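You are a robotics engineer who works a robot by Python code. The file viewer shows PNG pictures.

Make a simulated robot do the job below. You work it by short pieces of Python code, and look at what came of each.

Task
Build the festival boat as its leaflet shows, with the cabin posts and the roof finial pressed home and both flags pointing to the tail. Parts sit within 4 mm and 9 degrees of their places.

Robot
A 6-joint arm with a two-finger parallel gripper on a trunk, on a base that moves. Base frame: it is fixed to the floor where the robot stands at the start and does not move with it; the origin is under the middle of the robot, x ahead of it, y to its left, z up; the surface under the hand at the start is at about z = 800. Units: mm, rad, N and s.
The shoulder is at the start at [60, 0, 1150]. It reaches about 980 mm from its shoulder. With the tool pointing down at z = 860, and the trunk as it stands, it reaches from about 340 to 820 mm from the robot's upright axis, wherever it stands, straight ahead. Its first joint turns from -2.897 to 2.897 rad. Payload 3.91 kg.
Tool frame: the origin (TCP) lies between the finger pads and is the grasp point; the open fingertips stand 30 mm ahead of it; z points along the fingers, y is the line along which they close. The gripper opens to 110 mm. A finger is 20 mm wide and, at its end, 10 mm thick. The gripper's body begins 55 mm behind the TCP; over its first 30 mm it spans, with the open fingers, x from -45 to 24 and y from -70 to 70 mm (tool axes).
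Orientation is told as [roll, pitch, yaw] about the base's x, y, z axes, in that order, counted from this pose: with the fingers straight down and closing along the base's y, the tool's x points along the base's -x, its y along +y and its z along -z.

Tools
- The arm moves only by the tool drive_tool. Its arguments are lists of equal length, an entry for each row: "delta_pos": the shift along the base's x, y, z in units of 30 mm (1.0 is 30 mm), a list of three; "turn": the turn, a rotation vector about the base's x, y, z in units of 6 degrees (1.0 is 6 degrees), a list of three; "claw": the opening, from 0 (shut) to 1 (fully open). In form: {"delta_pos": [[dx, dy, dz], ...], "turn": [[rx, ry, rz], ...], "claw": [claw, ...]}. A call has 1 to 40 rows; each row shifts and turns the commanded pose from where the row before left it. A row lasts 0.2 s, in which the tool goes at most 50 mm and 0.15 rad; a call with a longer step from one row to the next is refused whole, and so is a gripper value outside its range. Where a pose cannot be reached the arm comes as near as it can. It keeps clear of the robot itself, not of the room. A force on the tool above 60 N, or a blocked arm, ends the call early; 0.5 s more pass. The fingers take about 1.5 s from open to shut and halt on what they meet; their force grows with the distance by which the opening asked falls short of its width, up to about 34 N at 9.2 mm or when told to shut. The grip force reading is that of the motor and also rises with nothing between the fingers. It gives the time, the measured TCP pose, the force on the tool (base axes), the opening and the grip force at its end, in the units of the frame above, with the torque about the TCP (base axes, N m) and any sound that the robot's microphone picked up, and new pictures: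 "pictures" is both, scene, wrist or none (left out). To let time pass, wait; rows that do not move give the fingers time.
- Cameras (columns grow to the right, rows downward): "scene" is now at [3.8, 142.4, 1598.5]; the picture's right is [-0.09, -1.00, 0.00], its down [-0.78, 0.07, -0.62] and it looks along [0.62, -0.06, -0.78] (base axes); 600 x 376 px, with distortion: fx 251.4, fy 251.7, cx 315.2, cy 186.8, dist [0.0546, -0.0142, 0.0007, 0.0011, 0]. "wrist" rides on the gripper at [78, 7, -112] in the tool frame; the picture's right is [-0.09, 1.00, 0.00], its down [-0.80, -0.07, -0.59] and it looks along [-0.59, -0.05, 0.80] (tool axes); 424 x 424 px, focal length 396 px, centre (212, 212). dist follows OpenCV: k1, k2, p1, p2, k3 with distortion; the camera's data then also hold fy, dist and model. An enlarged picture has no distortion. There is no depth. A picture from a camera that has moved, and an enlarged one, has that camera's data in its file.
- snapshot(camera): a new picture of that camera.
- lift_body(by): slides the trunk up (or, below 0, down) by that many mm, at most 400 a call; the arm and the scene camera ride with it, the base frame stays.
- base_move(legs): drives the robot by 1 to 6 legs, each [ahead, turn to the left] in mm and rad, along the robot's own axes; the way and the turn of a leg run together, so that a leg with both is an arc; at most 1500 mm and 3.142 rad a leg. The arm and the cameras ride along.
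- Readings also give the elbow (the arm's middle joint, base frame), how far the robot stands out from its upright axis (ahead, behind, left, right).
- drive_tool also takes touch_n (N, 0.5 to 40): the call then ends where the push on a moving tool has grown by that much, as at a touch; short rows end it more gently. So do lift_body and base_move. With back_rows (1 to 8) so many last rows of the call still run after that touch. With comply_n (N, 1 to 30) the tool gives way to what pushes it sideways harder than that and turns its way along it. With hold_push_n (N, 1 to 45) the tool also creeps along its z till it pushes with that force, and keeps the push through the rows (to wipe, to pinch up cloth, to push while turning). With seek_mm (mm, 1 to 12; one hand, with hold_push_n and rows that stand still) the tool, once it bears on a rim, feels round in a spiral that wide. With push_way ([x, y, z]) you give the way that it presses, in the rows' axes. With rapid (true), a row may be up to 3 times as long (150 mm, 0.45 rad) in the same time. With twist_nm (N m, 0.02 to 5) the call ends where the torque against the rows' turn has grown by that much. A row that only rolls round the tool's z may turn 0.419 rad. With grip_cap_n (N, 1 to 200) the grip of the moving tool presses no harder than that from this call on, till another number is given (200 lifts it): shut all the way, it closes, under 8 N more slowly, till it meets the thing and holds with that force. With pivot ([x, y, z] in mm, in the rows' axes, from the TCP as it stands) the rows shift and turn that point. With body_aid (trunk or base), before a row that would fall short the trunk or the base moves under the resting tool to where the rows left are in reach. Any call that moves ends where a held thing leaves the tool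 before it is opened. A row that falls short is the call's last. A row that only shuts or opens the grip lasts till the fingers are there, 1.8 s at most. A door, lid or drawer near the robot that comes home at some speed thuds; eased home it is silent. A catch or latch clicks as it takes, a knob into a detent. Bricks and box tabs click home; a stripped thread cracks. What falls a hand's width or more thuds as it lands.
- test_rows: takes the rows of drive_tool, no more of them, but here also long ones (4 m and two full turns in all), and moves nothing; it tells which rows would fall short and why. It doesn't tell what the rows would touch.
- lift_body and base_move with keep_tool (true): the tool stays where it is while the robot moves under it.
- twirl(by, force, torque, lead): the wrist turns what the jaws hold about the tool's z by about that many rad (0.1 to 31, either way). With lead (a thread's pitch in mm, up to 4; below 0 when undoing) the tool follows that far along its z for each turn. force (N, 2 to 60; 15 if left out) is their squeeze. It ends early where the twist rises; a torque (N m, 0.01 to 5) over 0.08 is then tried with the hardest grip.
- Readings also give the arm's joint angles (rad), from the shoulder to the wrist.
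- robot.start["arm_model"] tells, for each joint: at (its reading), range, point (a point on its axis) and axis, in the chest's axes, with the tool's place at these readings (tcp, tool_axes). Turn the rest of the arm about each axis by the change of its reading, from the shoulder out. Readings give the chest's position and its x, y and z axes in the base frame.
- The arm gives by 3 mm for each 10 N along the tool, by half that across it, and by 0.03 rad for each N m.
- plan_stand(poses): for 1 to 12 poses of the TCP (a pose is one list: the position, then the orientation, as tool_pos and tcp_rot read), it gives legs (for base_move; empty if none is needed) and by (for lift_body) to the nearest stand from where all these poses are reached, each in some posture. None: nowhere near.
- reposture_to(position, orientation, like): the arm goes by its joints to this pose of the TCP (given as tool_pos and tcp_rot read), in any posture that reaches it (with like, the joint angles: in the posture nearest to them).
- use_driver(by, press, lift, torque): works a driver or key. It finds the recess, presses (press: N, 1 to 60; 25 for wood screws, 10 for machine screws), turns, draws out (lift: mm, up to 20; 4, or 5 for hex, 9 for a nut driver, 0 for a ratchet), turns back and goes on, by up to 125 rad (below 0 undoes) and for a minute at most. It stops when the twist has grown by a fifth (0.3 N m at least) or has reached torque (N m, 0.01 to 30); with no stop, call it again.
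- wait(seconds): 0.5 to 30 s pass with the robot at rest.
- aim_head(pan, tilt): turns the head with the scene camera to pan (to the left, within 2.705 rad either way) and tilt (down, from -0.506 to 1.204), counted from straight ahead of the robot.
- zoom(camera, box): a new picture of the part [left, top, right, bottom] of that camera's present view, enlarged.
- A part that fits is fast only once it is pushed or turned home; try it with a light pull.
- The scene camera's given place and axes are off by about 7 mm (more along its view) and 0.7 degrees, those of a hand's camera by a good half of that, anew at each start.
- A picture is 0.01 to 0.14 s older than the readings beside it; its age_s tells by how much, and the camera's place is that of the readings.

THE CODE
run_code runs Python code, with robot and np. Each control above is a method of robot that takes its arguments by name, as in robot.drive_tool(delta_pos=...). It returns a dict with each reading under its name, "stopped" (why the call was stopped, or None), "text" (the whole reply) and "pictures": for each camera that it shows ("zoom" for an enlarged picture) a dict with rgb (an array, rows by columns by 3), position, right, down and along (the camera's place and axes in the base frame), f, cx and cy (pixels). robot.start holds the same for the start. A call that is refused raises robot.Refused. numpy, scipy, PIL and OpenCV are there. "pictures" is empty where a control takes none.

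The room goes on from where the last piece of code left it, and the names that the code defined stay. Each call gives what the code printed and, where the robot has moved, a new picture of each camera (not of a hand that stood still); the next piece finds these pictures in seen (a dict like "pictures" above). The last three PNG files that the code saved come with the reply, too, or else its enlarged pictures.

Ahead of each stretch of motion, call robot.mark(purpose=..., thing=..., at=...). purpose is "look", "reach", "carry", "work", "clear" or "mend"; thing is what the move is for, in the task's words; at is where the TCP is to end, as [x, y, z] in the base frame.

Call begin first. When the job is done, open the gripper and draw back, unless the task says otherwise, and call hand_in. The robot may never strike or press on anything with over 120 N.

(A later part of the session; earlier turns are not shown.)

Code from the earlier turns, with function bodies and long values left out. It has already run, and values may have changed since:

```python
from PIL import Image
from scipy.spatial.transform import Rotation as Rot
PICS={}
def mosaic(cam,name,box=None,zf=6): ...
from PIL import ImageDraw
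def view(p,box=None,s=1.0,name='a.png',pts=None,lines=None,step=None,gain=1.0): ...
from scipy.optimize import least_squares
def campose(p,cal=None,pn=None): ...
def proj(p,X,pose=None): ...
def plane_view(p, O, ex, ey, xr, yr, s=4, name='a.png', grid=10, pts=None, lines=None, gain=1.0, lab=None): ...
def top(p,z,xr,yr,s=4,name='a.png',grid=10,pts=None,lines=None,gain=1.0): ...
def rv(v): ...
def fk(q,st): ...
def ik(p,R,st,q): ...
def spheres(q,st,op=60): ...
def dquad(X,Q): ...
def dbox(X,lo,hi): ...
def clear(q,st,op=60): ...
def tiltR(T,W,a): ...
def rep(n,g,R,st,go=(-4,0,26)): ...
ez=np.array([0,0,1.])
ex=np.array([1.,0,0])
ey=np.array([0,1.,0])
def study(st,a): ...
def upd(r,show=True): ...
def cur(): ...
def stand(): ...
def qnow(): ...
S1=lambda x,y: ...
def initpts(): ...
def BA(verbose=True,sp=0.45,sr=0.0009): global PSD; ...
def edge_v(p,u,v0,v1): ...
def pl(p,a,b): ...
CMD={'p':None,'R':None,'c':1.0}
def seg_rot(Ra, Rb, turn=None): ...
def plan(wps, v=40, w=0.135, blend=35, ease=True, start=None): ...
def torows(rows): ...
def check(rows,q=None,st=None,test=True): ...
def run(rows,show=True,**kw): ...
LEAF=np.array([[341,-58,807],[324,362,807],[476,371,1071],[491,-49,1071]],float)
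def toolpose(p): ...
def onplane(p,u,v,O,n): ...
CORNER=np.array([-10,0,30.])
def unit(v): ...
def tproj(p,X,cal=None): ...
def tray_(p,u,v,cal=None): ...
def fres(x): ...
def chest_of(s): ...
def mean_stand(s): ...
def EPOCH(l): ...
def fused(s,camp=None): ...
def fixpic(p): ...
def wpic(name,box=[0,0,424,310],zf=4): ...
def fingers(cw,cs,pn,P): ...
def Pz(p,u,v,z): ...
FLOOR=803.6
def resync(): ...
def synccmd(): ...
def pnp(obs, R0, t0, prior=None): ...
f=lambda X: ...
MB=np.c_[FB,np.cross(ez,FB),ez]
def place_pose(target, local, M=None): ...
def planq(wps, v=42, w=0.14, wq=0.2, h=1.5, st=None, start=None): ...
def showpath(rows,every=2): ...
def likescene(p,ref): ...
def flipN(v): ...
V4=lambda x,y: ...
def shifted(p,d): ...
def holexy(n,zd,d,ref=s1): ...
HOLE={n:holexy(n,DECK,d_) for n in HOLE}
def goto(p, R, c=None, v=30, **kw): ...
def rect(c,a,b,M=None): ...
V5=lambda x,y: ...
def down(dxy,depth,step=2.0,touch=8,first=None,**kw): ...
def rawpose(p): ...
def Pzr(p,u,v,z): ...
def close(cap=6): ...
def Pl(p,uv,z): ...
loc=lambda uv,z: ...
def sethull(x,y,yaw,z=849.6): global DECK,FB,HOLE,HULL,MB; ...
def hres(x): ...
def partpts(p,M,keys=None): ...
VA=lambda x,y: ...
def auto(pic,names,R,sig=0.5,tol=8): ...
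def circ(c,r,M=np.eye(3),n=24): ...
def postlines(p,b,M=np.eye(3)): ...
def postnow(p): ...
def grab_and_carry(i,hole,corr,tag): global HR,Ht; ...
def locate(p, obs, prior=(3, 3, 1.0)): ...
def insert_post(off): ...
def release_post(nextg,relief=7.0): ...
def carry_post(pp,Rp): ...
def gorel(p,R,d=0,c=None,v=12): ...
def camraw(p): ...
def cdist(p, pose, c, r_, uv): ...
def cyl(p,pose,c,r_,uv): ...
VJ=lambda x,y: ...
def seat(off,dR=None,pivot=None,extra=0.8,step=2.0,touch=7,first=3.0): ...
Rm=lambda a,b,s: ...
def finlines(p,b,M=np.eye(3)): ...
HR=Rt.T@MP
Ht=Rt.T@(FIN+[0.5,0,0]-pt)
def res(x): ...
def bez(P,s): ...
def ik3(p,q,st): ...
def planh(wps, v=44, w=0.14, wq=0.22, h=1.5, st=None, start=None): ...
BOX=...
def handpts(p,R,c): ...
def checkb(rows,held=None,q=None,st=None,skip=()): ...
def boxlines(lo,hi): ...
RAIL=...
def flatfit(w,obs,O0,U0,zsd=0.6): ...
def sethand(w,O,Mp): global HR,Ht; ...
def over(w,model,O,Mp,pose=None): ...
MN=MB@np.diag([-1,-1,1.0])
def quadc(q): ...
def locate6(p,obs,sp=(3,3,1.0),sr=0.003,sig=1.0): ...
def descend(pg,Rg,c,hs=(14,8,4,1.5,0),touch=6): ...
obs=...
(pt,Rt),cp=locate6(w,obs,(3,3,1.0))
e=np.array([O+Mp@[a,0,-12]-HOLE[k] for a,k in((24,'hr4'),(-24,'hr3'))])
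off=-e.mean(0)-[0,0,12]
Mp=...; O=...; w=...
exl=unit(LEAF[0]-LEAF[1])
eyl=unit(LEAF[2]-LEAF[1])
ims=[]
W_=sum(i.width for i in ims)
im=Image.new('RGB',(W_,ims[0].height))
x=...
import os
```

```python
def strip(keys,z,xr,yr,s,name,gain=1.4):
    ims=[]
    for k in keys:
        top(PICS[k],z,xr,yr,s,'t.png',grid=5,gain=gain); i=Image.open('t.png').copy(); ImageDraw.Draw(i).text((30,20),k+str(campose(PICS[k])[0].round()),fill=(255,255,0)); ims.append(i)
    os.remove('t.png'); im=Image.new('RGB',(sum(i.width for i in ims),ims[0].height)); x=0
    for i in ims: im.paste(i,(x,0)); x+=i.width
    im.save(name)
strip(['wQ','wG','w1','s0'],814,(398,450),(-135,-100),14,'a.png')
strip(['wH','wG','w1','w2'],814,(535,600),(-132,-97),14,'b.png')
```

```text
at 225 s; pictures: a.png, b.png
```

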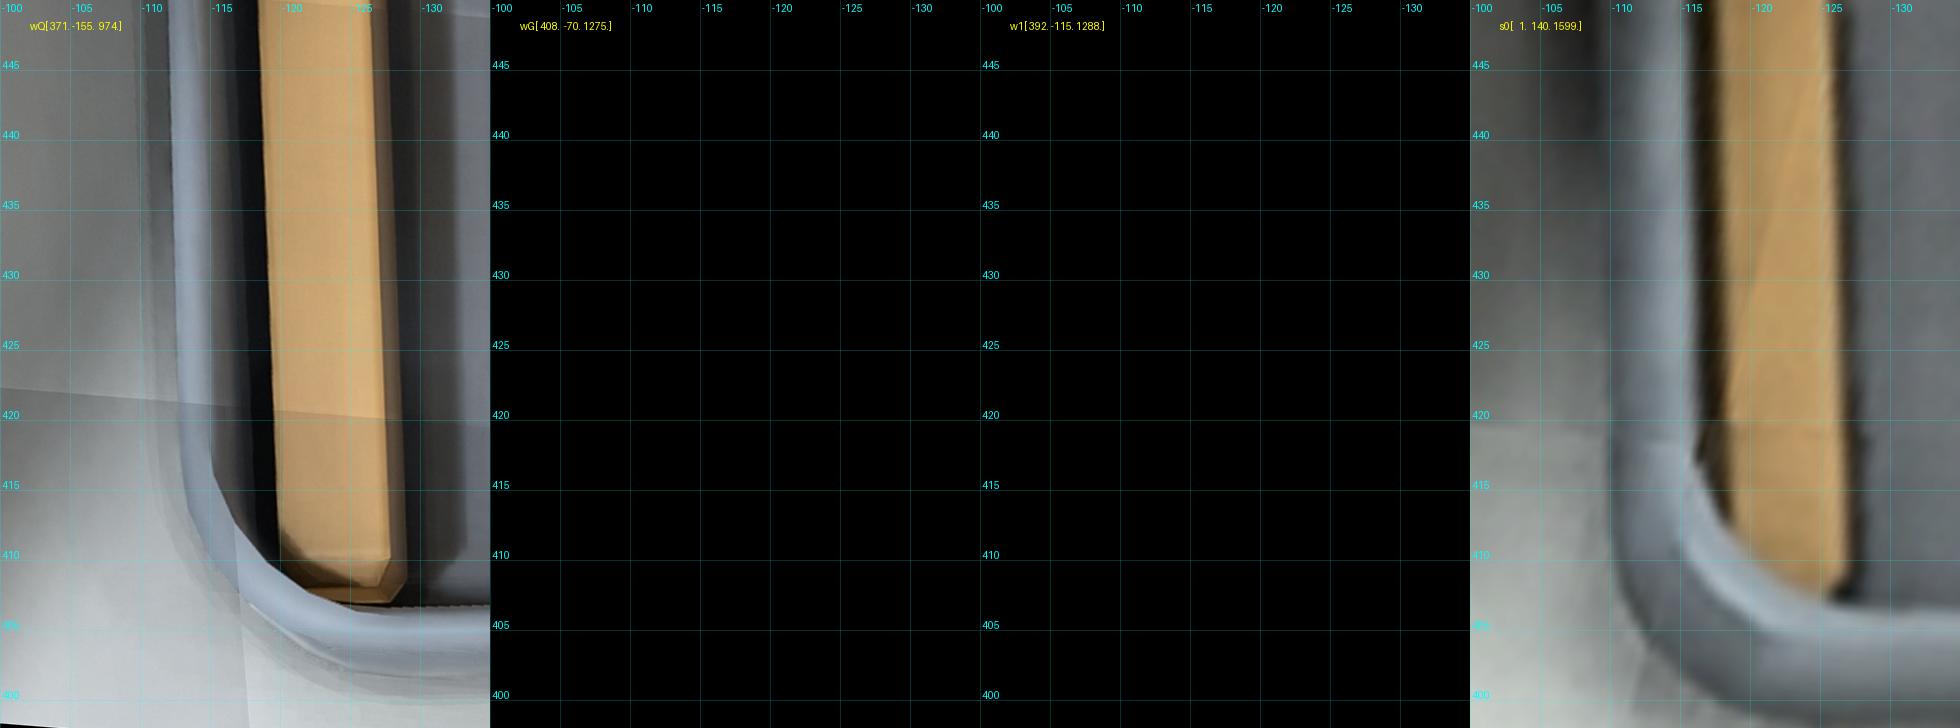

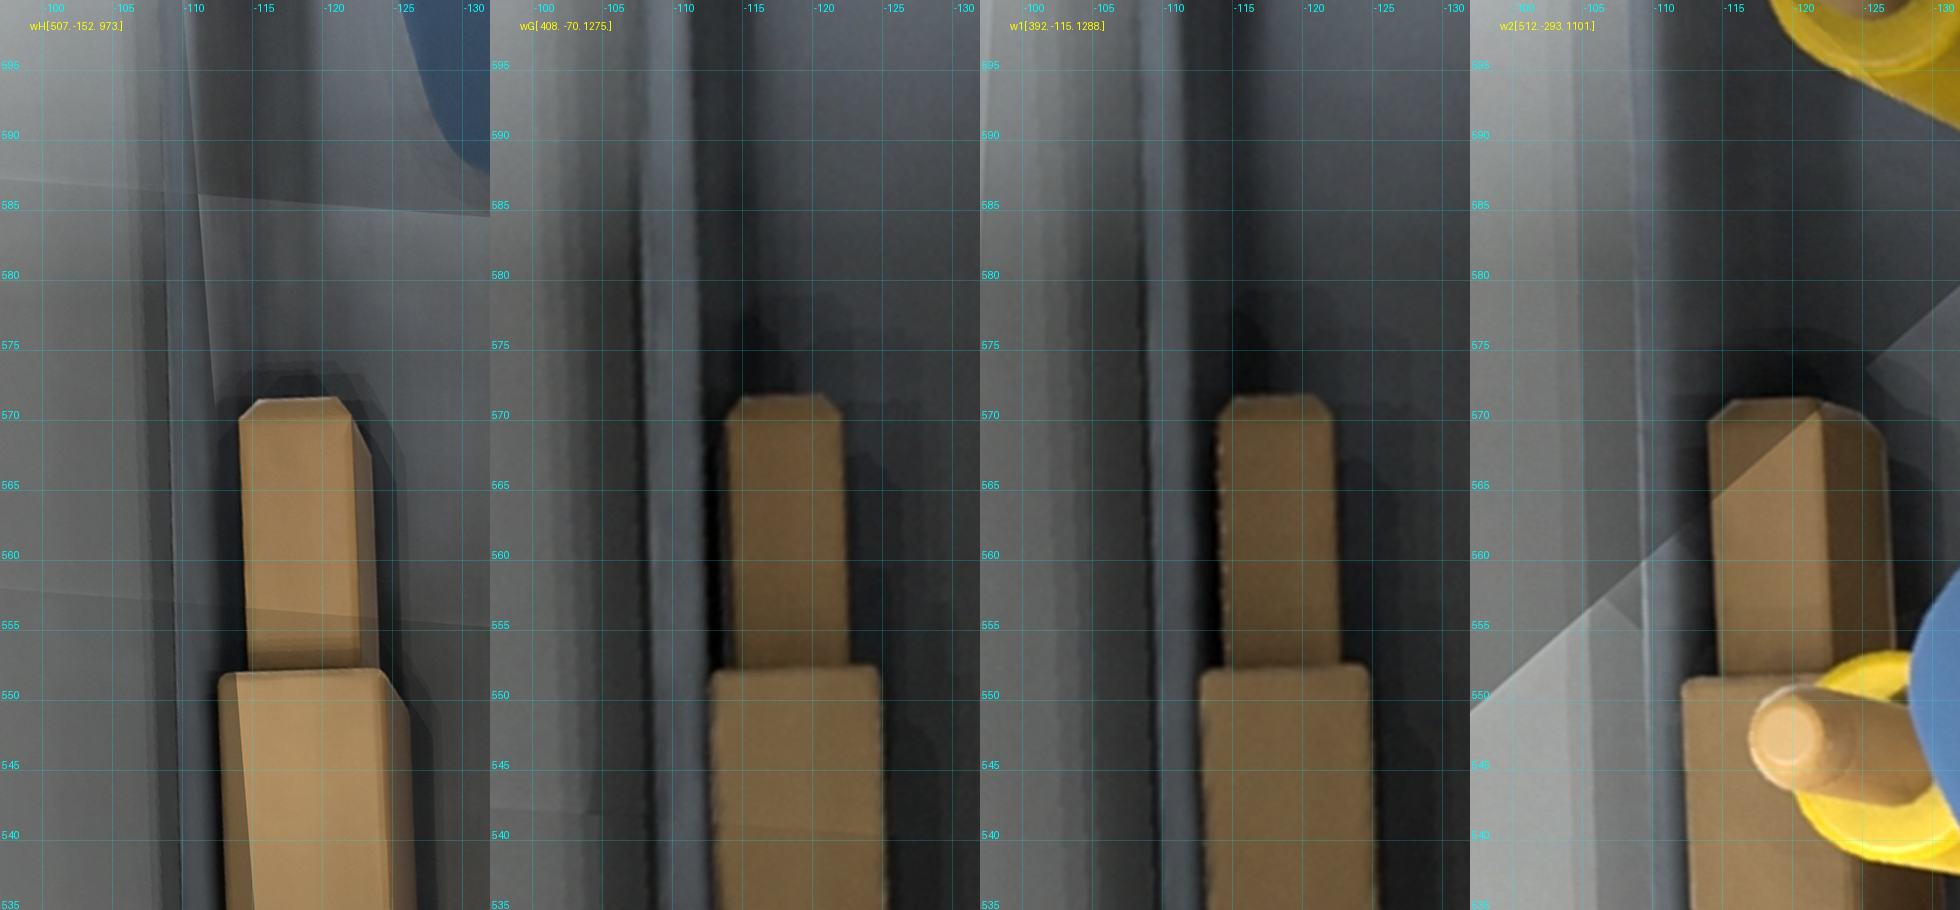

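```python
st=stand()
for a in (50,55):
    print('a',a)
    for n,g,U in [('long',(483,-330,808),(0.03,-1,0)),('short470',(470,-130,808),(-1,-0.03,0)),('short510',(510,-129,808),(-1,-0.03,0)),('short560',(560,-128,808),(-1,-0.03,0)),('short620',(620,-128,808),(-1,-0.03,0))]: rep(n,g,tiltR(ez,unit(np.array(U,float)),a),st)
    for n,g in dict(M=(651.4,456,930),F=(652,373,900),Fh=(652,373,940)).items():
        for k,T in dict(far=ex,near=-ex,bow=-ey,stern=ey).items(): rep(k+' '+n,g,tiltR(T,ez,a),st)
top(PICS['wV'],813,(465,500),(-420,-225),10,'a.png',grid=10,gain=1.3)
top(PICS['sL'],812,(465,500),(-470,-280),10,'b.png',grid=10,gain=1.3)
```

```text
a 50
long         D=694 [1.09 1.37 1.11 0.36 1.48 0.28] lim 0.52 {}
short470     D=329 [ 1.05  1.18  2.46  2.33  1.17 -0.47] lim 0.10 {'leaf': 4}
short510     D=346 [ 0.92  1.15  2.41  2.41  1.16 -0.37] lim 0.15 {'leaf': 11}
short560     D=371 [ 0.78  1.13  2.34  2.49  1.12 -0.26] lim 0.23 {'leaf': 32}
short620     D=409 [ 0.66  1.11  2.23  2.55  1.03 -0.14] lim 0.31 {'leaf': 25}
far M        D=742 [-0.53  1.31  0.77  0.34  1.68 -2.67] lim 0.33 {'wall': 16}
near M       D=511 [-0.85  0.83  1.9  -1.71  0.52  2.47] lim 0.53 {'leaf': 38}
bow M        D=538 [-0.44  0.86  1.8   1.4   0.63 -2.36] lim 0.64 {}
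stern M      D=723 [-0.82  1.24  0.93 -0.44  1.54  2.56] lim 0.45 {}
far F        D=707 [-0.43  1.23  1.03  0.28  1.53 -2.8 ] lim 0.20 {'wall': 19}
near F       D=458 [-0.73  0.83  2.07 -2.14  0.54  2.83] lim 0.17 {'leaf': -19}
bow F        D=514 [-0.29  0.89  1.89  1.42  0.67 -2.56] lim 0.44 {}
stern F      D=668 [-0.74  1.14  1.25 -0.5   1.31  2.6 ] lim 0.40 {}
far Fh       D=702 [-0.43  1.16  1.06  0.28  1.57 -2.79] lim 0.21 {'wall': 19}
near Fh      D=450 [-0.73  0.74  2.1  -2.04  0.51  2.71] lim 0.30 {'leaf': 2}
bow Fh       D=507 [-0.29  0.8   1.91  1.34  0.68 -2.46] lim 0.54 {'shelf': 65}
stern Fh     D=663 [-0.74  1.06  1.28 -0.5   1.35  2.58] lim 0.42 {}
a 55
long         D=710 [1.1  1.43 1.01 0.37 1.6  0.29] lim 0.40 {}
short470     D=336 [ 1.1   1.23  2.44  2.26  1.25 -0.5 ] lim 0.12 {'leaf': 5}
short510     D=351 [ 0.96  1.21  2.4   2.35  1.26 -0.4 ] lim 0.17 {'leaf': 11}
short560     D=374 [ 0.82  1.18  2.33  2.45  1.23 -0.28] lim 0.24 {'leaf': 34}
short620     D=410 [ 0.69  1.15  2.22  2.53  1.15 -0.16] lim 0.34 {'leaf': 24}
far M        D=728 [-0.54  1.24  0.89  0.31  1.55 -2.67] lim 0.33 {'wall': 32}
near M       D=519 [-0.82  0.81  1.87 -1.52  0.44  2.26] lim 0.70 {'leaf': 48}
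bow M        D=543 [-0.46  0.85  1.78  1.25  0.57 -2.2 ] lim 0.78 {}
stern M      D=710 [-0.81  1.18  1.02 -0.4   1.44  2.55] lim 0.45 {}
far F        D=691 [-0.44  1.17  1.13  0.26  1.41 -2.8 ] lim 0.20 {'wall': 34}
near F       D=467 [-0.7   0.81  2.04 -2.02  0.43  2.69] lim 0.32 {'leaf': -3}
bow F        D=516 [-0.32  0.87  1.88  1.31  0.6  -2.44] lim 0.57 {}
stern F      D=656 [-0.72  1.09  1.32 -0.47  1.22  2.58] lim 0.42 {}
far Fh       D=687 [-0.44  1.1   1.15  0.26  1.45 -2.79] lim 0.21 {'wall': 34, 'shelf': 69}
near Fh      D=460 [-0.7   0.72  2.07 -1.87  0.41  2.52] lim 0.48 {'leaf': 19}
bow Fh       D=510 [-0.32  0.78  1.9   1.22  0.61 -2.33] lim 0.67 {'shelf': 66}
stern Fh     D=651 [-0.72  1.02  1.34 -0.46  1.26  2.56] lim 0.44 {}
at 225 s; pictures: a.png, b.png
```

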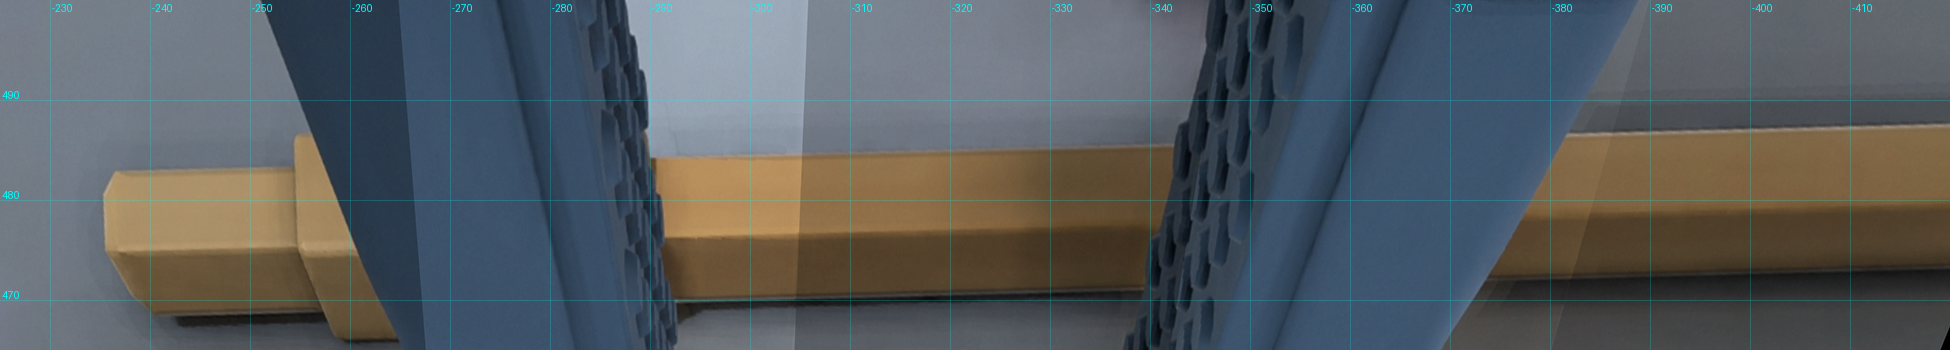

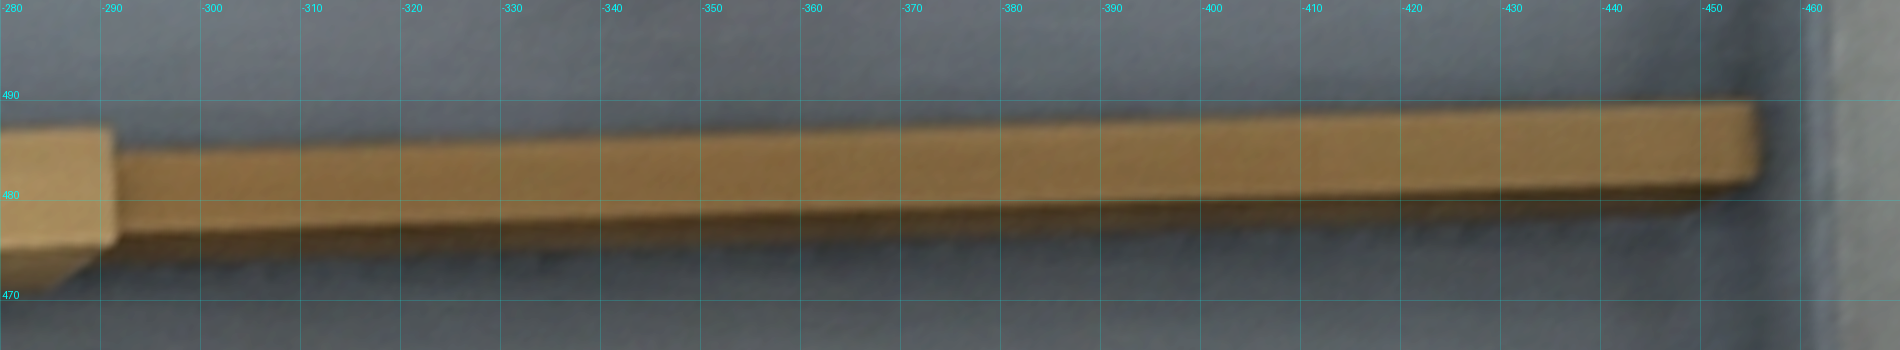

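```python
UL=unit(np.array([0.027,-1,0])); OL=np.array([479.6,-255.2,FLOOR+6])   # collar's foot, on the axis
Rg=tiltR(ez,UL,55); pg=OL+UL*24+[0,0,-6+1.3]-Rg@CORNER
for a in (55,58):
    R_=tiltR(-ex,ez,a); rep('near M',HOLE['hM']+[5,0,24],R_,st,go=CORNER)
    R_=tiltR(ex,ez,a); rep('far M',HOLE['hM']+[-5,0,24],R_,st,go=CORNER); rep('far F',HOLE['hF']+[-5,0,24],R_,st,go=CORNER)
pnow=CMD['p'].copy(); Rn=CMD['R']; c=0.73
rel=[(pnow+[0,0,2.0],Rn,c),(pnow+[0,0,2.0],Rn,c)]
s0=(rel[-1][0],Rn,c,qnow())
rows=planh([('l',s0[0]+[2,0,32],Rn,c,None,None,28),('h',[s0[0]+[0,-10,180],[680,150,1060],[600,-220,1000],pg+[0,0,70]],Rg,c,(0.05,0.95)),('l',pg+[0,0,24],Rg,c,None,None,30)],start=s0)
rows=[(p,R,c if i<8 else 0.22) for i,(p,R,c) in enumerate(rows)]
check(rows); checkb(rows); showpath(rows)
```

```text
near M       D=528 [-0.83  0.93  1.84 -1.71  0.45  2.47] lim 0.54 {'leaf': 39}
far M        D=737 [-0.54  1.35  0.82  0.31  1.52 -2.69] lim 0.32 {'wall': 30}
far F        D=698 [-0.44  1.23  1.09  0.26  1.39 -2.81] lim 0.19 {'wall': 32}
near M       D=533 [-0.81  0.93  1.82 -1.58  0.4   2.33] lim 0.68 {'leaf': 43}
far M        D=727 [-0.55  1.3   0.89  0.29  1.44 -2.69] lim 0.31 {'wall': 37}
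far F        D=688 [-0.44  1.19  1.15  0.25  1.32 -2.81] lim 0.20 {'wall': 38}
rows 37 end q [1.06 1.27 1.31 0.41 1.47 0.26] lim 0.24 dq 0.12 err 0.0 minbend 1.36 {'wall': 56, 'shelf': 13}
  test: every row is in reach
  near: {'head': (27, 1), 'cabin': (21, 0), 'hull': (17, 0), 'table': (26, 36), 'railF': (33, 0), 'railN': (5, 0)}
[643. 414. 896.] [-0.57 -0.01 -0.82] [ 0.82  0.01 -0.57] 0.73
[644. 405. 952.] [-0.56  0.01 -0.83] [ 0.83 -0.06 -0.56] 0.73
[646. 382. 983.] [-0.57  0.04 -0.82] [ 0.77 -0.32 -0.55] 0.73
[ 647.  349. 1004.] [-0.58  0.07 -0.81] [ 0.65 -0.56 -0.51] 0.73
[ 648.  310. 1017.] [-0.59  0.11 -0.8 ] [ 0.46 -0.76 -0.45] 0.22
[ 648.  267. 1026.] [-0.61  0.16 -0.78] [ 0.24 -0.9  -0.37] 0.22
[ 646.  221. 1030.] [-0.62  0.22 -0.76] [-0.01 -0.96 -0.27] 0.22
[ 642.  172. 1031.] [-0.62  0.29 -0.73] [-0.26 -0.95 -0.16] 0.22
[ 637.  122. 1029.] [-0.61  0.36 -0.71] [-0.49 -0.87 -0.03] 0.22
[ 631.   72. 1024.] [-0.58  0.44 -0.69] [-0.68 -0.73  0.11] 0.22
[ 622.   20. 1017.] [-0.54  0.51 -0.67] [-0.81 -0.54  0.24] 0.22
[ 611.  -31. 1009.] [-0.49  0.59 -0.65] [-0.87 -0.31  0.38] 0.22
[598. -83. 998.] [-0.42  0.65 -0.63] [-0.86 -0.07  0.5 ] 0.22
[ 582. -133.  984.] [-0.34  0.71 -0.62] [-0.78  0.16  0.61] 0.22
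[ 563. -182.  969.] [-0.26  0.75 -0.61] [-0.63  0.35  0.69] 0.22
[ 541. -226.  950.] [-0.18  0.78 -0.6 ] [-0.42  0.49  0.76] 0.22
[ 516. -264.  929.] [-0.1   0.8  -0.59] [-0.17  0.57  0.8 ] 0.22
[ 483. -296.  891.] [-0.03  0.82 -0.57] [-0.02  0.57  0.82] 0.22
[ 481. -298.  854.] [-0.02  0.82 -0.57] [-0.02  0.57  0.82] 0.22
at 225 s; pictures: scene, wrist
```

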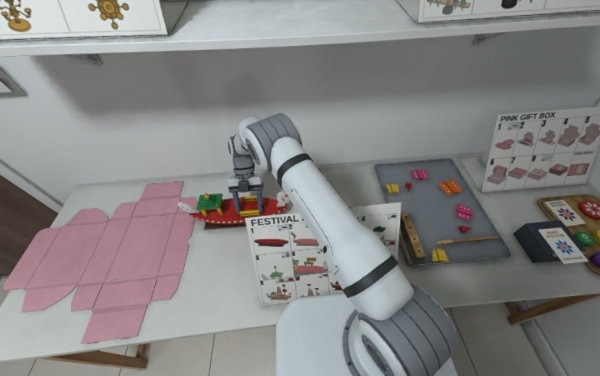

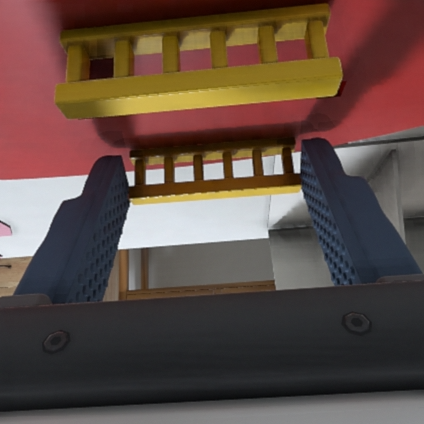

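```python
def minclear(rows,q=None):
    st=stand();q=qnow() if q is None else q;mc={}
    for p,R,c in rows:
        q=ik(p,R,st,q)[0]
        for k,x in clear(q,st,c*110).items(): mc[k]=min(mc.get(k,999),x)
    return mc
rows=planh([('l',s0[0]+[2,0,32],Rn,c,None,None,28),('h',[s0[0]+[0,-10,190],[620,200,980],[590,-220,960],pg+[0,0,65]],Rg,c,(0.05,0.95)),('l',pg+[0,0,24],Rg,c,None,None,30)],start=s0,w=0.146)
rows=[(p,R,c if i<10 else 0.22) for i,(p,R,c) in enumerate(rows)]
check(rows); checkb(rows); showpath(rows,3)
mc=minclear(rows)
if min(mc.values())>25:
    robot.mark(purpose='clear',thing='second rail',at=[float(x) for x in rows[1][0]])
    run(rel+rows[:2],show=False)
    robot.mark(purpose='reach',thing='long mast',at=[float(x) for x in pg])
    r=run(rows[2:])
    w=wpic('m1a',[0,0,424,300],4); sO=mosaic('scene','sO3',[170,165,290,235]); likescene(sO,PICS['sD'])
    view(w,None,1.0,'a.png',gain=1.3); view(sO,None,2.0,'b.png',gain=1.2)
```

```text
rows 35 end q [1.06 1.27 1.31 0.41 1.47 0.26] lim 0.24 dq 0.13 err 0.0 minbend 1.36 {'wall': 61, 'shelf': 27}
  test: every row is in reach
  near: {'head': (26, 9), 'cabin': (21, 0), 'hull': (17, 0), 'table': (26, 34), 'railF': (33, 0), 'railN': (5, 0)}
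[643. 414. 896.] [-0.57 -0.01 -0.82] [ 0.82  0.01 -0.57] 0.73
[642. 396. 970.] [-0.57  0.02 -0.82] [ 0.81 -0.2  -0.56] 0.73
[637. 352. 996.] [-0.6   0.06 -0.8 ] [ 0.63 -0.59 -0.51] 0.73
[ 631.  292. 1003.] [-0.64  0.12 -0.76] [ 0.31 -0.86 -0.4 ] 0.73
[ 623.  223. 1000.] [-0.68  0.21 -0.7 ] [-0.07 -0.97 -0.22] 0.22
[613. 147. 992.] [-0.69  0.33 -0.65] [-0.43 -0.9  -0.  ] 0.22
[602.  68. 981.] [-0.65  0.47 -0.6 ] [-0.7  -0.68  0.23] 0.22
[588. -15. 969.] [-0.56  0.6  -0.57] [-0.83 -0.34  0.45] 0.22
[ 570. -100.  954.] [-0.42  0.71 -0.56] [-0.78  0.03  0.62] 0.22
[ 547. -183.  937.] [-0.26  0.78 -0.57] [-0.56  0.35  0.75] 0.22
[ 516. -255.  916.] [-0.12  0.81 -0.58] [-0.21  0.55  0.81] 0.22
[ 481. -298.  865.] [-0.02  0.82 -0.57] [-0.02  0.57  0.82] 0.22
t=233.1 stop: None | p [ 479.  -299.1  854.1] rpy [-0.007, 0.962, -1.546] F [-0.3, -0.6, 0.0] M [0.02, 0.04, -0.01] open 24.6 gf 0.1
    joints allow a turn about the tool's z of: [2.618, -3.142]
   err p [-1.76 -1.08 -0.2 ] rot mrad [1.96 4.06 3.54] q [1.06 1.27 1.31 0.4  1.47 0.26]
at 233 s; pictures: scene, wrist, a.png, b.png
```

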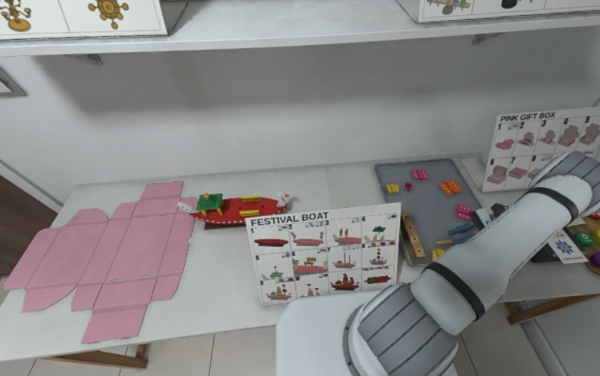

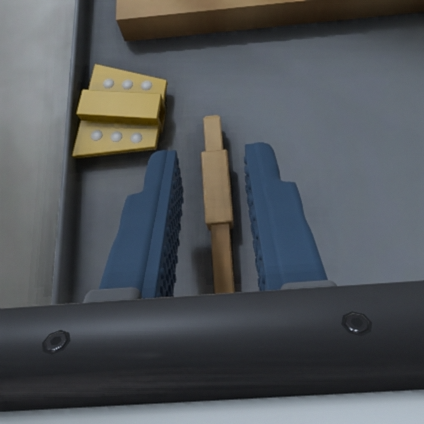

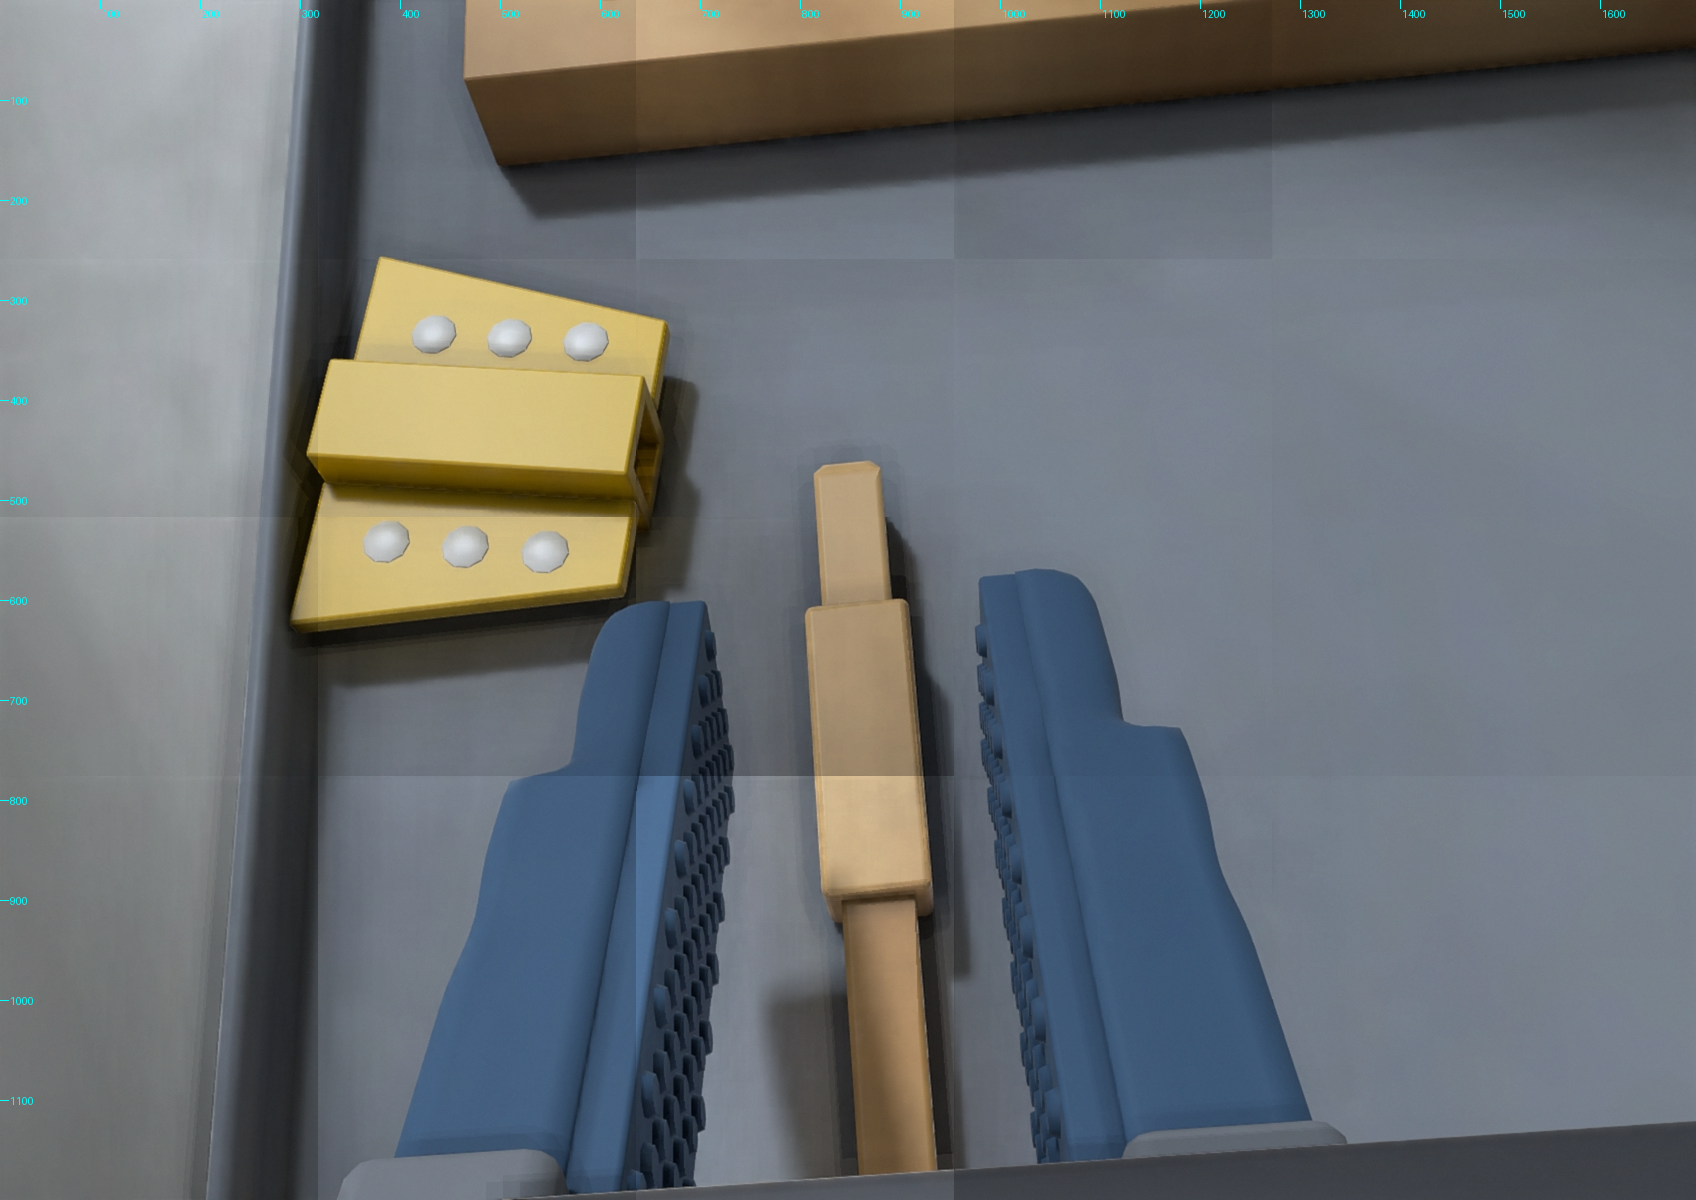

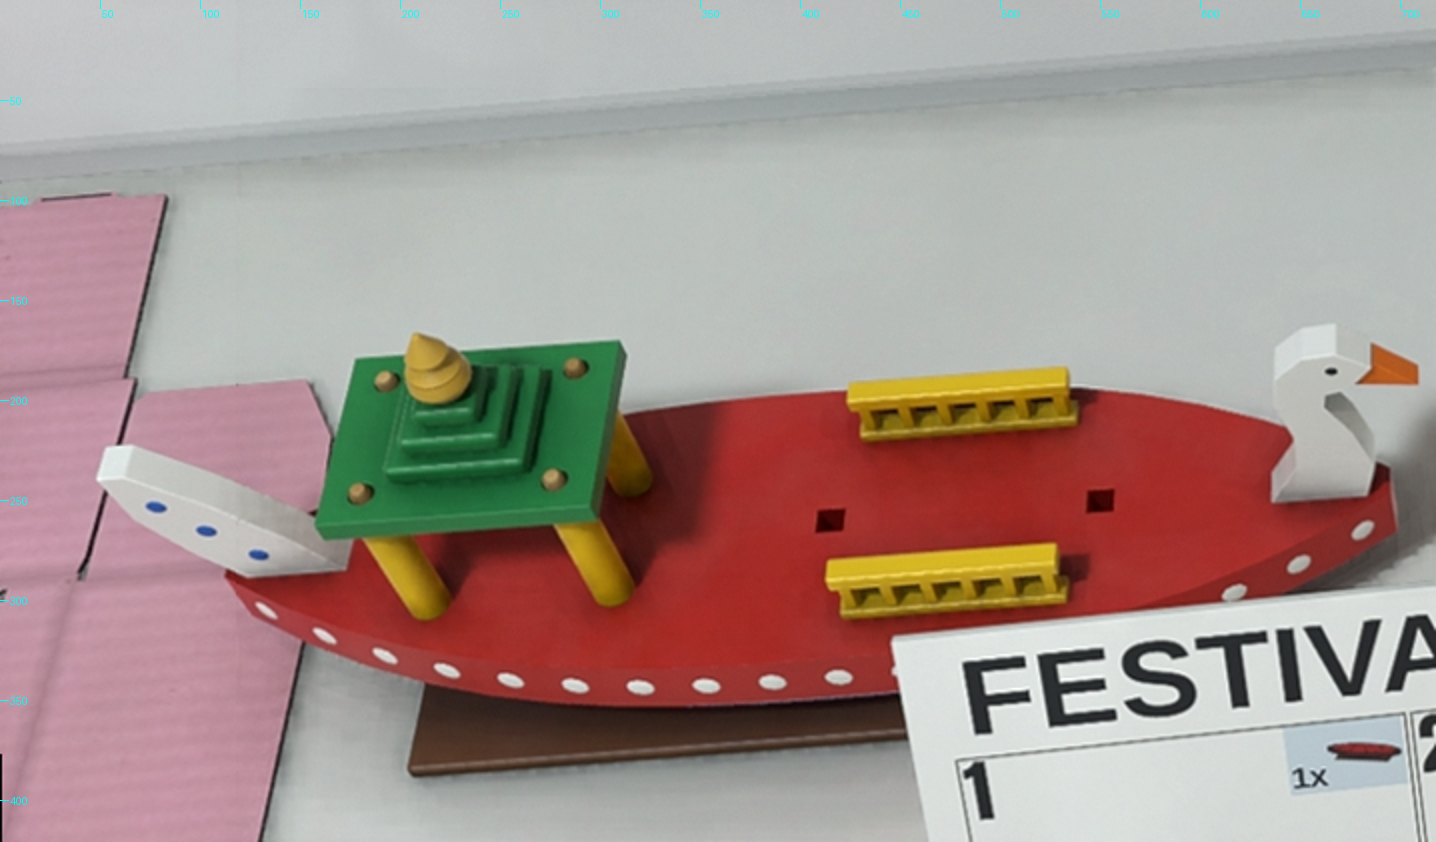

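```python
def flatfit(w,obs,O0,U0,zsd=0.6,pitch=0.0,roll=0.0):
    pose=rawpose(w); a0=np.arctan2(U0[1],U0[0])
    def mk(x):
        U=np.array([np.cos(a0+x[3]/100),np.sin(a0+x[3]/100),0]); A=np.cross(ez,U)
        Mp=rv(A*pitch)@np.c_[A,ez,U]; return np.array(O0,float)+x[:3],rv(Mp[:,2]*roll)@Mp
    def res(x):
        O,Mp=mk(x); return np.r_[np.concatenate([(proj(w,O+Mp@np.array(X,float),pose)[0]-uv)/2 for X,uv in obs]),x[2]/zsd]
    s=least_squares(res,np.zeros(4)); print('flatfit',s.x,'res px',(2*s.fun[:-1]).round(1)); return mk(s.x)
def mastmodel(Ltop): return boxlines([-4,-4,-18.2],[4,4,0])+boxlines([-6,-6,0],[6,6,35])+boxlines([-4,-4,35],[4,4,Ltop])
MASTL=mastmodel(200)
print(np.cross(ez,UL))
obs=[((4,4,-18.2),(880,469)),((-4,4,-18.2),(814,474)),((6,6,0),(908,598)),((-6,6,0),(805,607)),((6,6,35),(932,881)),((-6,6,35),(822,890)),((4,4,64.5),(937,1170)),((-4,4,65),(860,1174))]
O,Mp=flatfit(w,obs,[479.6,-255.2,FLOOR+6.4],UL,zsd=0.3,pitch=0.012); print(O,Mp)
view(w,[700,400,1050,1200],1.8,'a.png',lines=over(w,MASTL,O,Mp),gain=1.3)
```

```text
[ 1.    0.03 -0.  ]
flatfit [-1.51  0.46 -0.38  1.09] res px [ 0.5 -2.1 -0.  -0.7  0.1 -3.8 -1.  -3.2  0.7  4.7 -0.1  4.9 -0.2 -3.9 -0.1  2.7]
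[ 478.09 -254.74  809.62] [[ 1.    0.    0.04]
 [ 0.04 -0.01 -1.  ]
 [-0.    1.   -0.01]]
at 233 s; pictures: a.png
```

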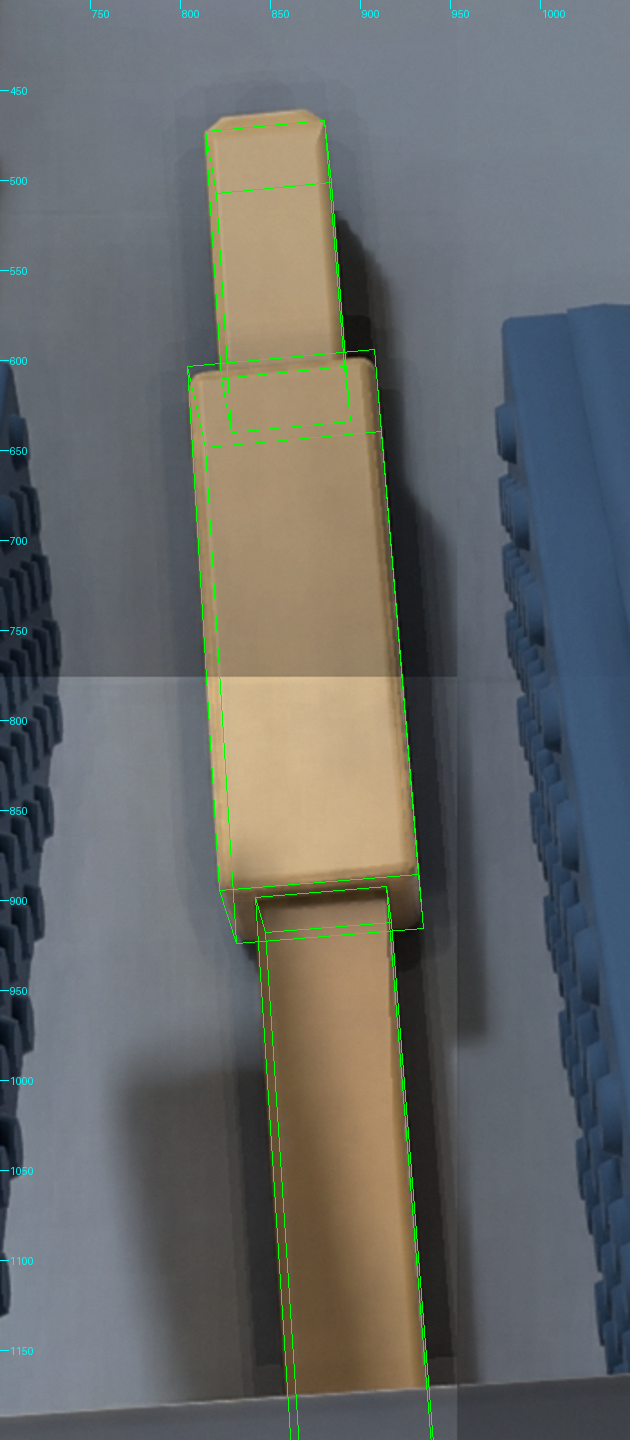

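```python
MASTL=boxlines([-4,-4,-18.3],[4,4,0])+boxlines([-6,-6,0],[6,6,34.3])+boxlines([-4,-4,34.3],[4,4,200])
UL=unit(Mp[:,2]*[1,1,0]); Rg=tiltR(ez,UL,55); tb=O+UL*22; tb[2]=FLOOR+1.2; pg=tb-Rg@CORNER
r=descend(pg,Rg,0.22)
if not r['stopped']:
    r=close(6)
    w=wpic('m1c',[150,50,280,300],5); view(w,None,1.4,'a.png',gain=1.3)
```

```text
t=234.8 stop: None | p [ 479.1 -296.   829.9] rpy [0.007, 0.96, -1.525] F [0.4, -0.3, -0.3] M [-0.01, 0.04, 0.04] open 24.6 gf 0.0
    joints allow a turn about the tool's z of: [2.618, -3.142]
   err p [-1.58 -1.1  -0.33] rot mrad [1.8  0.37 4.65] q [1.06 1.32 1.28 0.4  1.45 0.24]
   off [-0.   -0.12  0.23]
t=237.4 stop: None | p [ 478.6 -296.2  829.9] rpy [0.007, 0.96, -1.525] F [-0.7, 0.0, 0.2] M [0.0, 0.02, 0.02] open 10.7 gf 34.1
    mean force: [0.13, 0.22, 0.88] / joints allow a turn about the tool's z of: [2.618, -3.142]
   err p [-2.08 -1.3  -0.33] rot mrad [1.8  0.37 4.65] q [1.06 1.32 1.28 0.4  1.45 0.24]
at 237 s; pictures: scene, wrist, a.png
```

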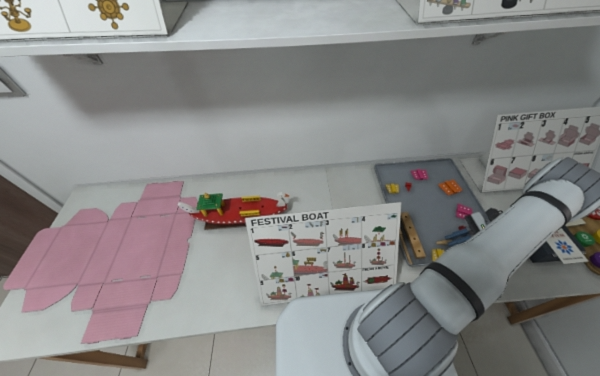

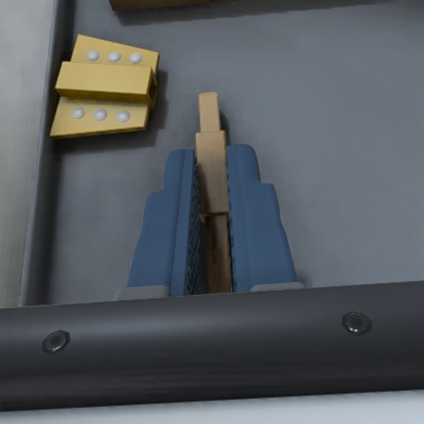

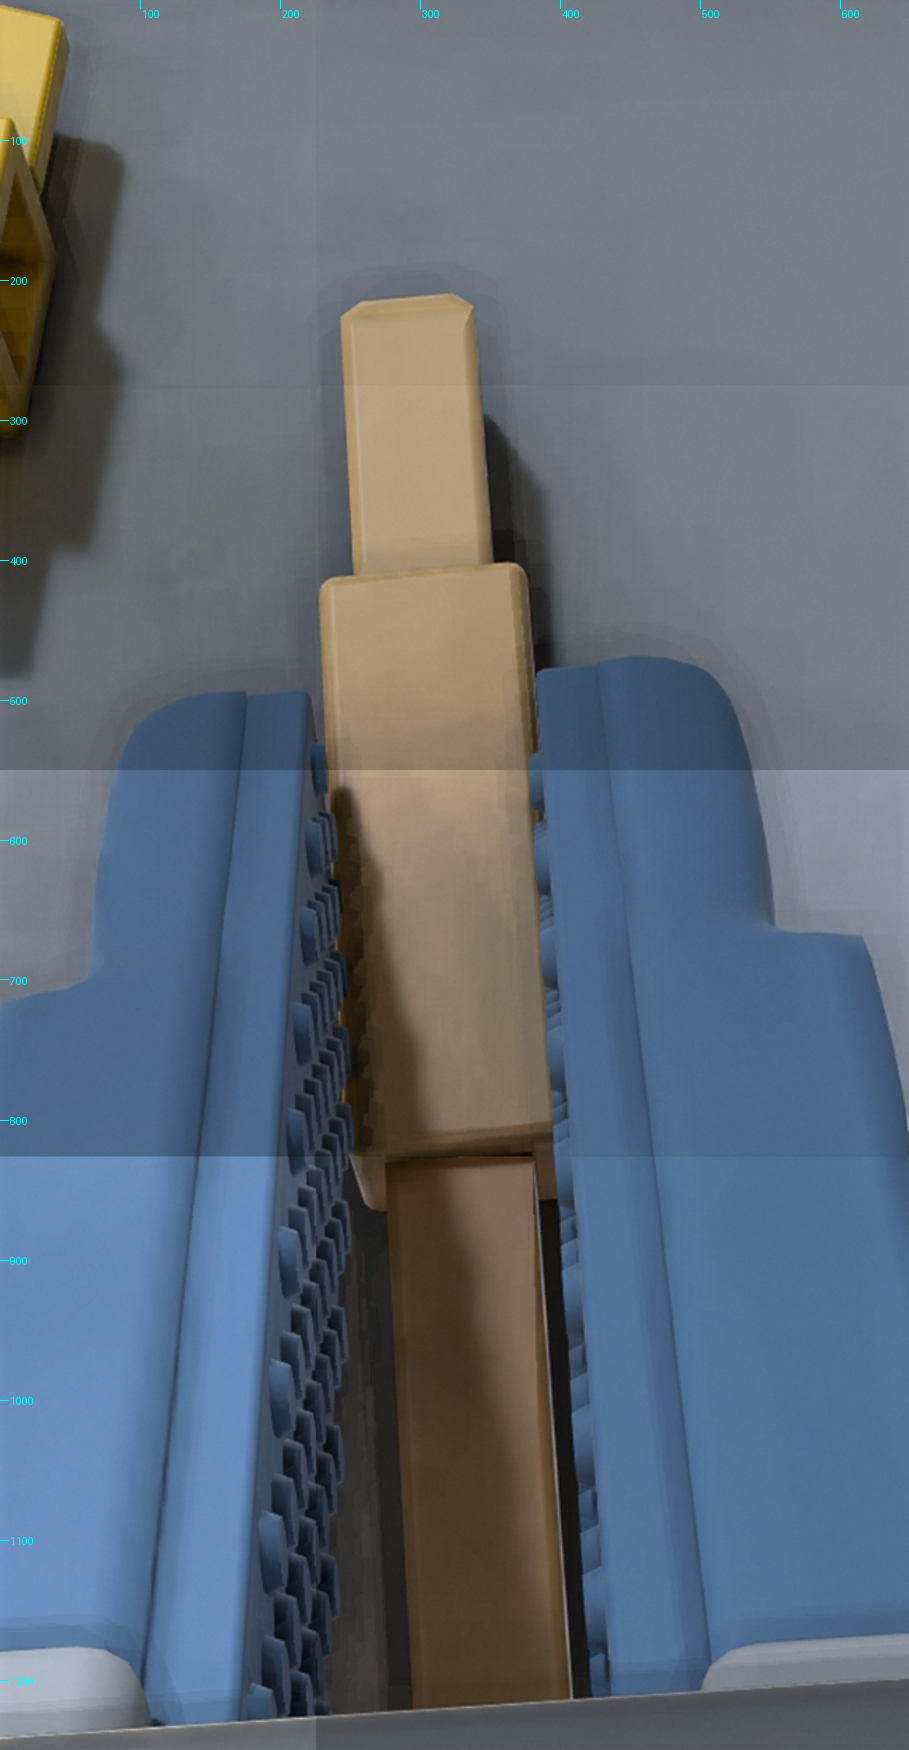

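```python
obs=[((4,4,-18.3),(474,305)),((-4,4,-18.3),(340,316)),((6,6,0),(526,559)),((-6,6,0),(318,576)),((6,6,34.3),(558,1135)),((-6,6,34.3),(350,1154)),((4,4,63.6),(571,1698)),((-4,4,64.0),(412,1708))]
obs=[(X,np.array(uv)/1.4) for X,uv in obs]
O,Mp=flatfit(w,obs,O,UL,zsd=0.3,pitch=0.012); sethand(w,O,Mp)
view(w,None,1.0,'a.png',lines=over(w,MASTL,O,Mp),gain=1.3)
ph,Rh=place_pose(HOLE['hM']+[0,0,28]+np.array([0.9,-0.5,0.3]),[0,0,0],MN)
resync(); p_=CMD['p']
heldM=[(0,0,u) for u in np.linspace(-20,200,23)]
rows=planh([('l',p_+[0,4,32],None,0.0,None,None,20),('h',[p_+[40,20,160],[680,-100,1010],[660,440,1070],ph+[0,0,50]],Rh,0.0,(0.08,0.93)),('l',ph,Rh,0.0,None,None,22)],w=0.13)
check(rows); checkb(rows,heldM)
for p,R,c in rows[::2]: print(p.round(),R[:,2].round(2),'tip',(p+R@(Ht+HR@[0,0,-20])).round(),'top',(p+R@(Ht+HR@[0,0,200])).round())
def selfclear(rows,held):
    st=stand();q=qnow();m=999
    for p,R,c in rows:
        q=ik(p,R,st,q)[0]; S=spheres(q,st)[:20]; X=p+(Ht+np.array(held,float)@HR.T)@R.T
        m=min(m,(np.linalg.norm(X[:,None]-S[None,:,:3],axis=2)-S[None,:,3]).min())
    print('part to own arm',round(m))
selfclear(rows,heldM)
```

```text
flatfit [-0.39 -0.97  0.14  0.04] res px [-0.   2.4  0.5  2.8  0.   0.3 -1.1  0.5  7.  -3.1 -5.1 -5.  -1.2 -1.5 -0.1  4.2]
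Ht [ 5.84  0.07 44.73]
[[-0.    0.81 -0.58]
 [ 1.    0.   -0.  ]
 [ 0.   -0.58 -0.81]]
rows 30 end q [-0.83  0.88  1.87 -1.68  0.45  2.42] lim 0.55 dq 0.13 err 0.0 minbend 0.45 {'leaf': 20, 'shelf': 42}
  test: every row is in reach
  near: {'cabin': (29, 29), 'finial': (33, 29), 'hull': (39, 29), 'table': (9, 0), 'railF': (35, 29), 'railN': (23, 29), 'part-head': (31, 23), 'part-hull': (8, 29), 'part-table': (10, 0), 'part-railF': (28, 28), 'part-railN': (28, 28)}
[ 479. -295.  837.] [-0.03  0.82 -0.57] tip [ 477. -235.  816.] top [ 485. -455.  814.]
[ 489. -286.  884.] [-0.05  0.81 -0.59] tip [ 485. -226.  862.] top [ 500. -446.  864.]
[ 511. -264.  921.] [-0.21  0.69 -0.69] tip [ 498. -209.  892.] top [ 541. -423.  923.]
[ 532. -234.  944.] [-0.37  0.52 -0.77] tip [ 509. -188.  907.] top [ 585. -385.  970.]
[ 554. -193.  963.] [-0.48  0.3  -0.82] tip [ 522. -160.  920.] top [ 631. -326. 1013.]
[ 576. -142.  980.] [-0.52  0.05 -0.85] tip [ 538. -123.  932.] top [ 674. -249. 1051.]
[595. -83. 993.] [-0.47 -0.18 -0.86] tip [558. -79. 942.] top [ 708. -156. 1083.]
[ 612.  -18. 1004.] [-0.34 -0.37 -0.86] tip [580. -27. 951.] top [ 728.  -55. 1111.]
[ 626.   54. 1013.] [-0.15 -0.49 -0.86] tip [603.  34. 957.] top [ 733.   50. 1134.]
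[ 638.  133. 1019.] [ 0.08 -0.52 -0.85] tip [627. 108. 961.] top [ 724.  152. 1154.]
[ 645.  218. 1022.] [ 0.3  -0.46 -0.84] tip [648. 194. 963.] top [ 706.  248. 1168.]
[ 648.  304. 1020.] [ 0.47 -0.32 -0.82] tip [662. 287. 960.] top [ 685.  330. 1175.]
[ 645.  390. 1008.] [ 0.58 -0.13 -0.81] tip [666. 382. 949.] top [ 666.  400. 1168.]
[633. 452. 968.] [ 0.59  0.01 -0.81] tip [654. 452. 909.] top [ 653.  451. 1129.]
[631. 455. 925.] [ 0.58  0.01 -0.81] tip [652. 455. 865.] top [ 652.  455. 1085.]
part to own arm 88
at 237 s; pictures: scene, wrist, a.png
```

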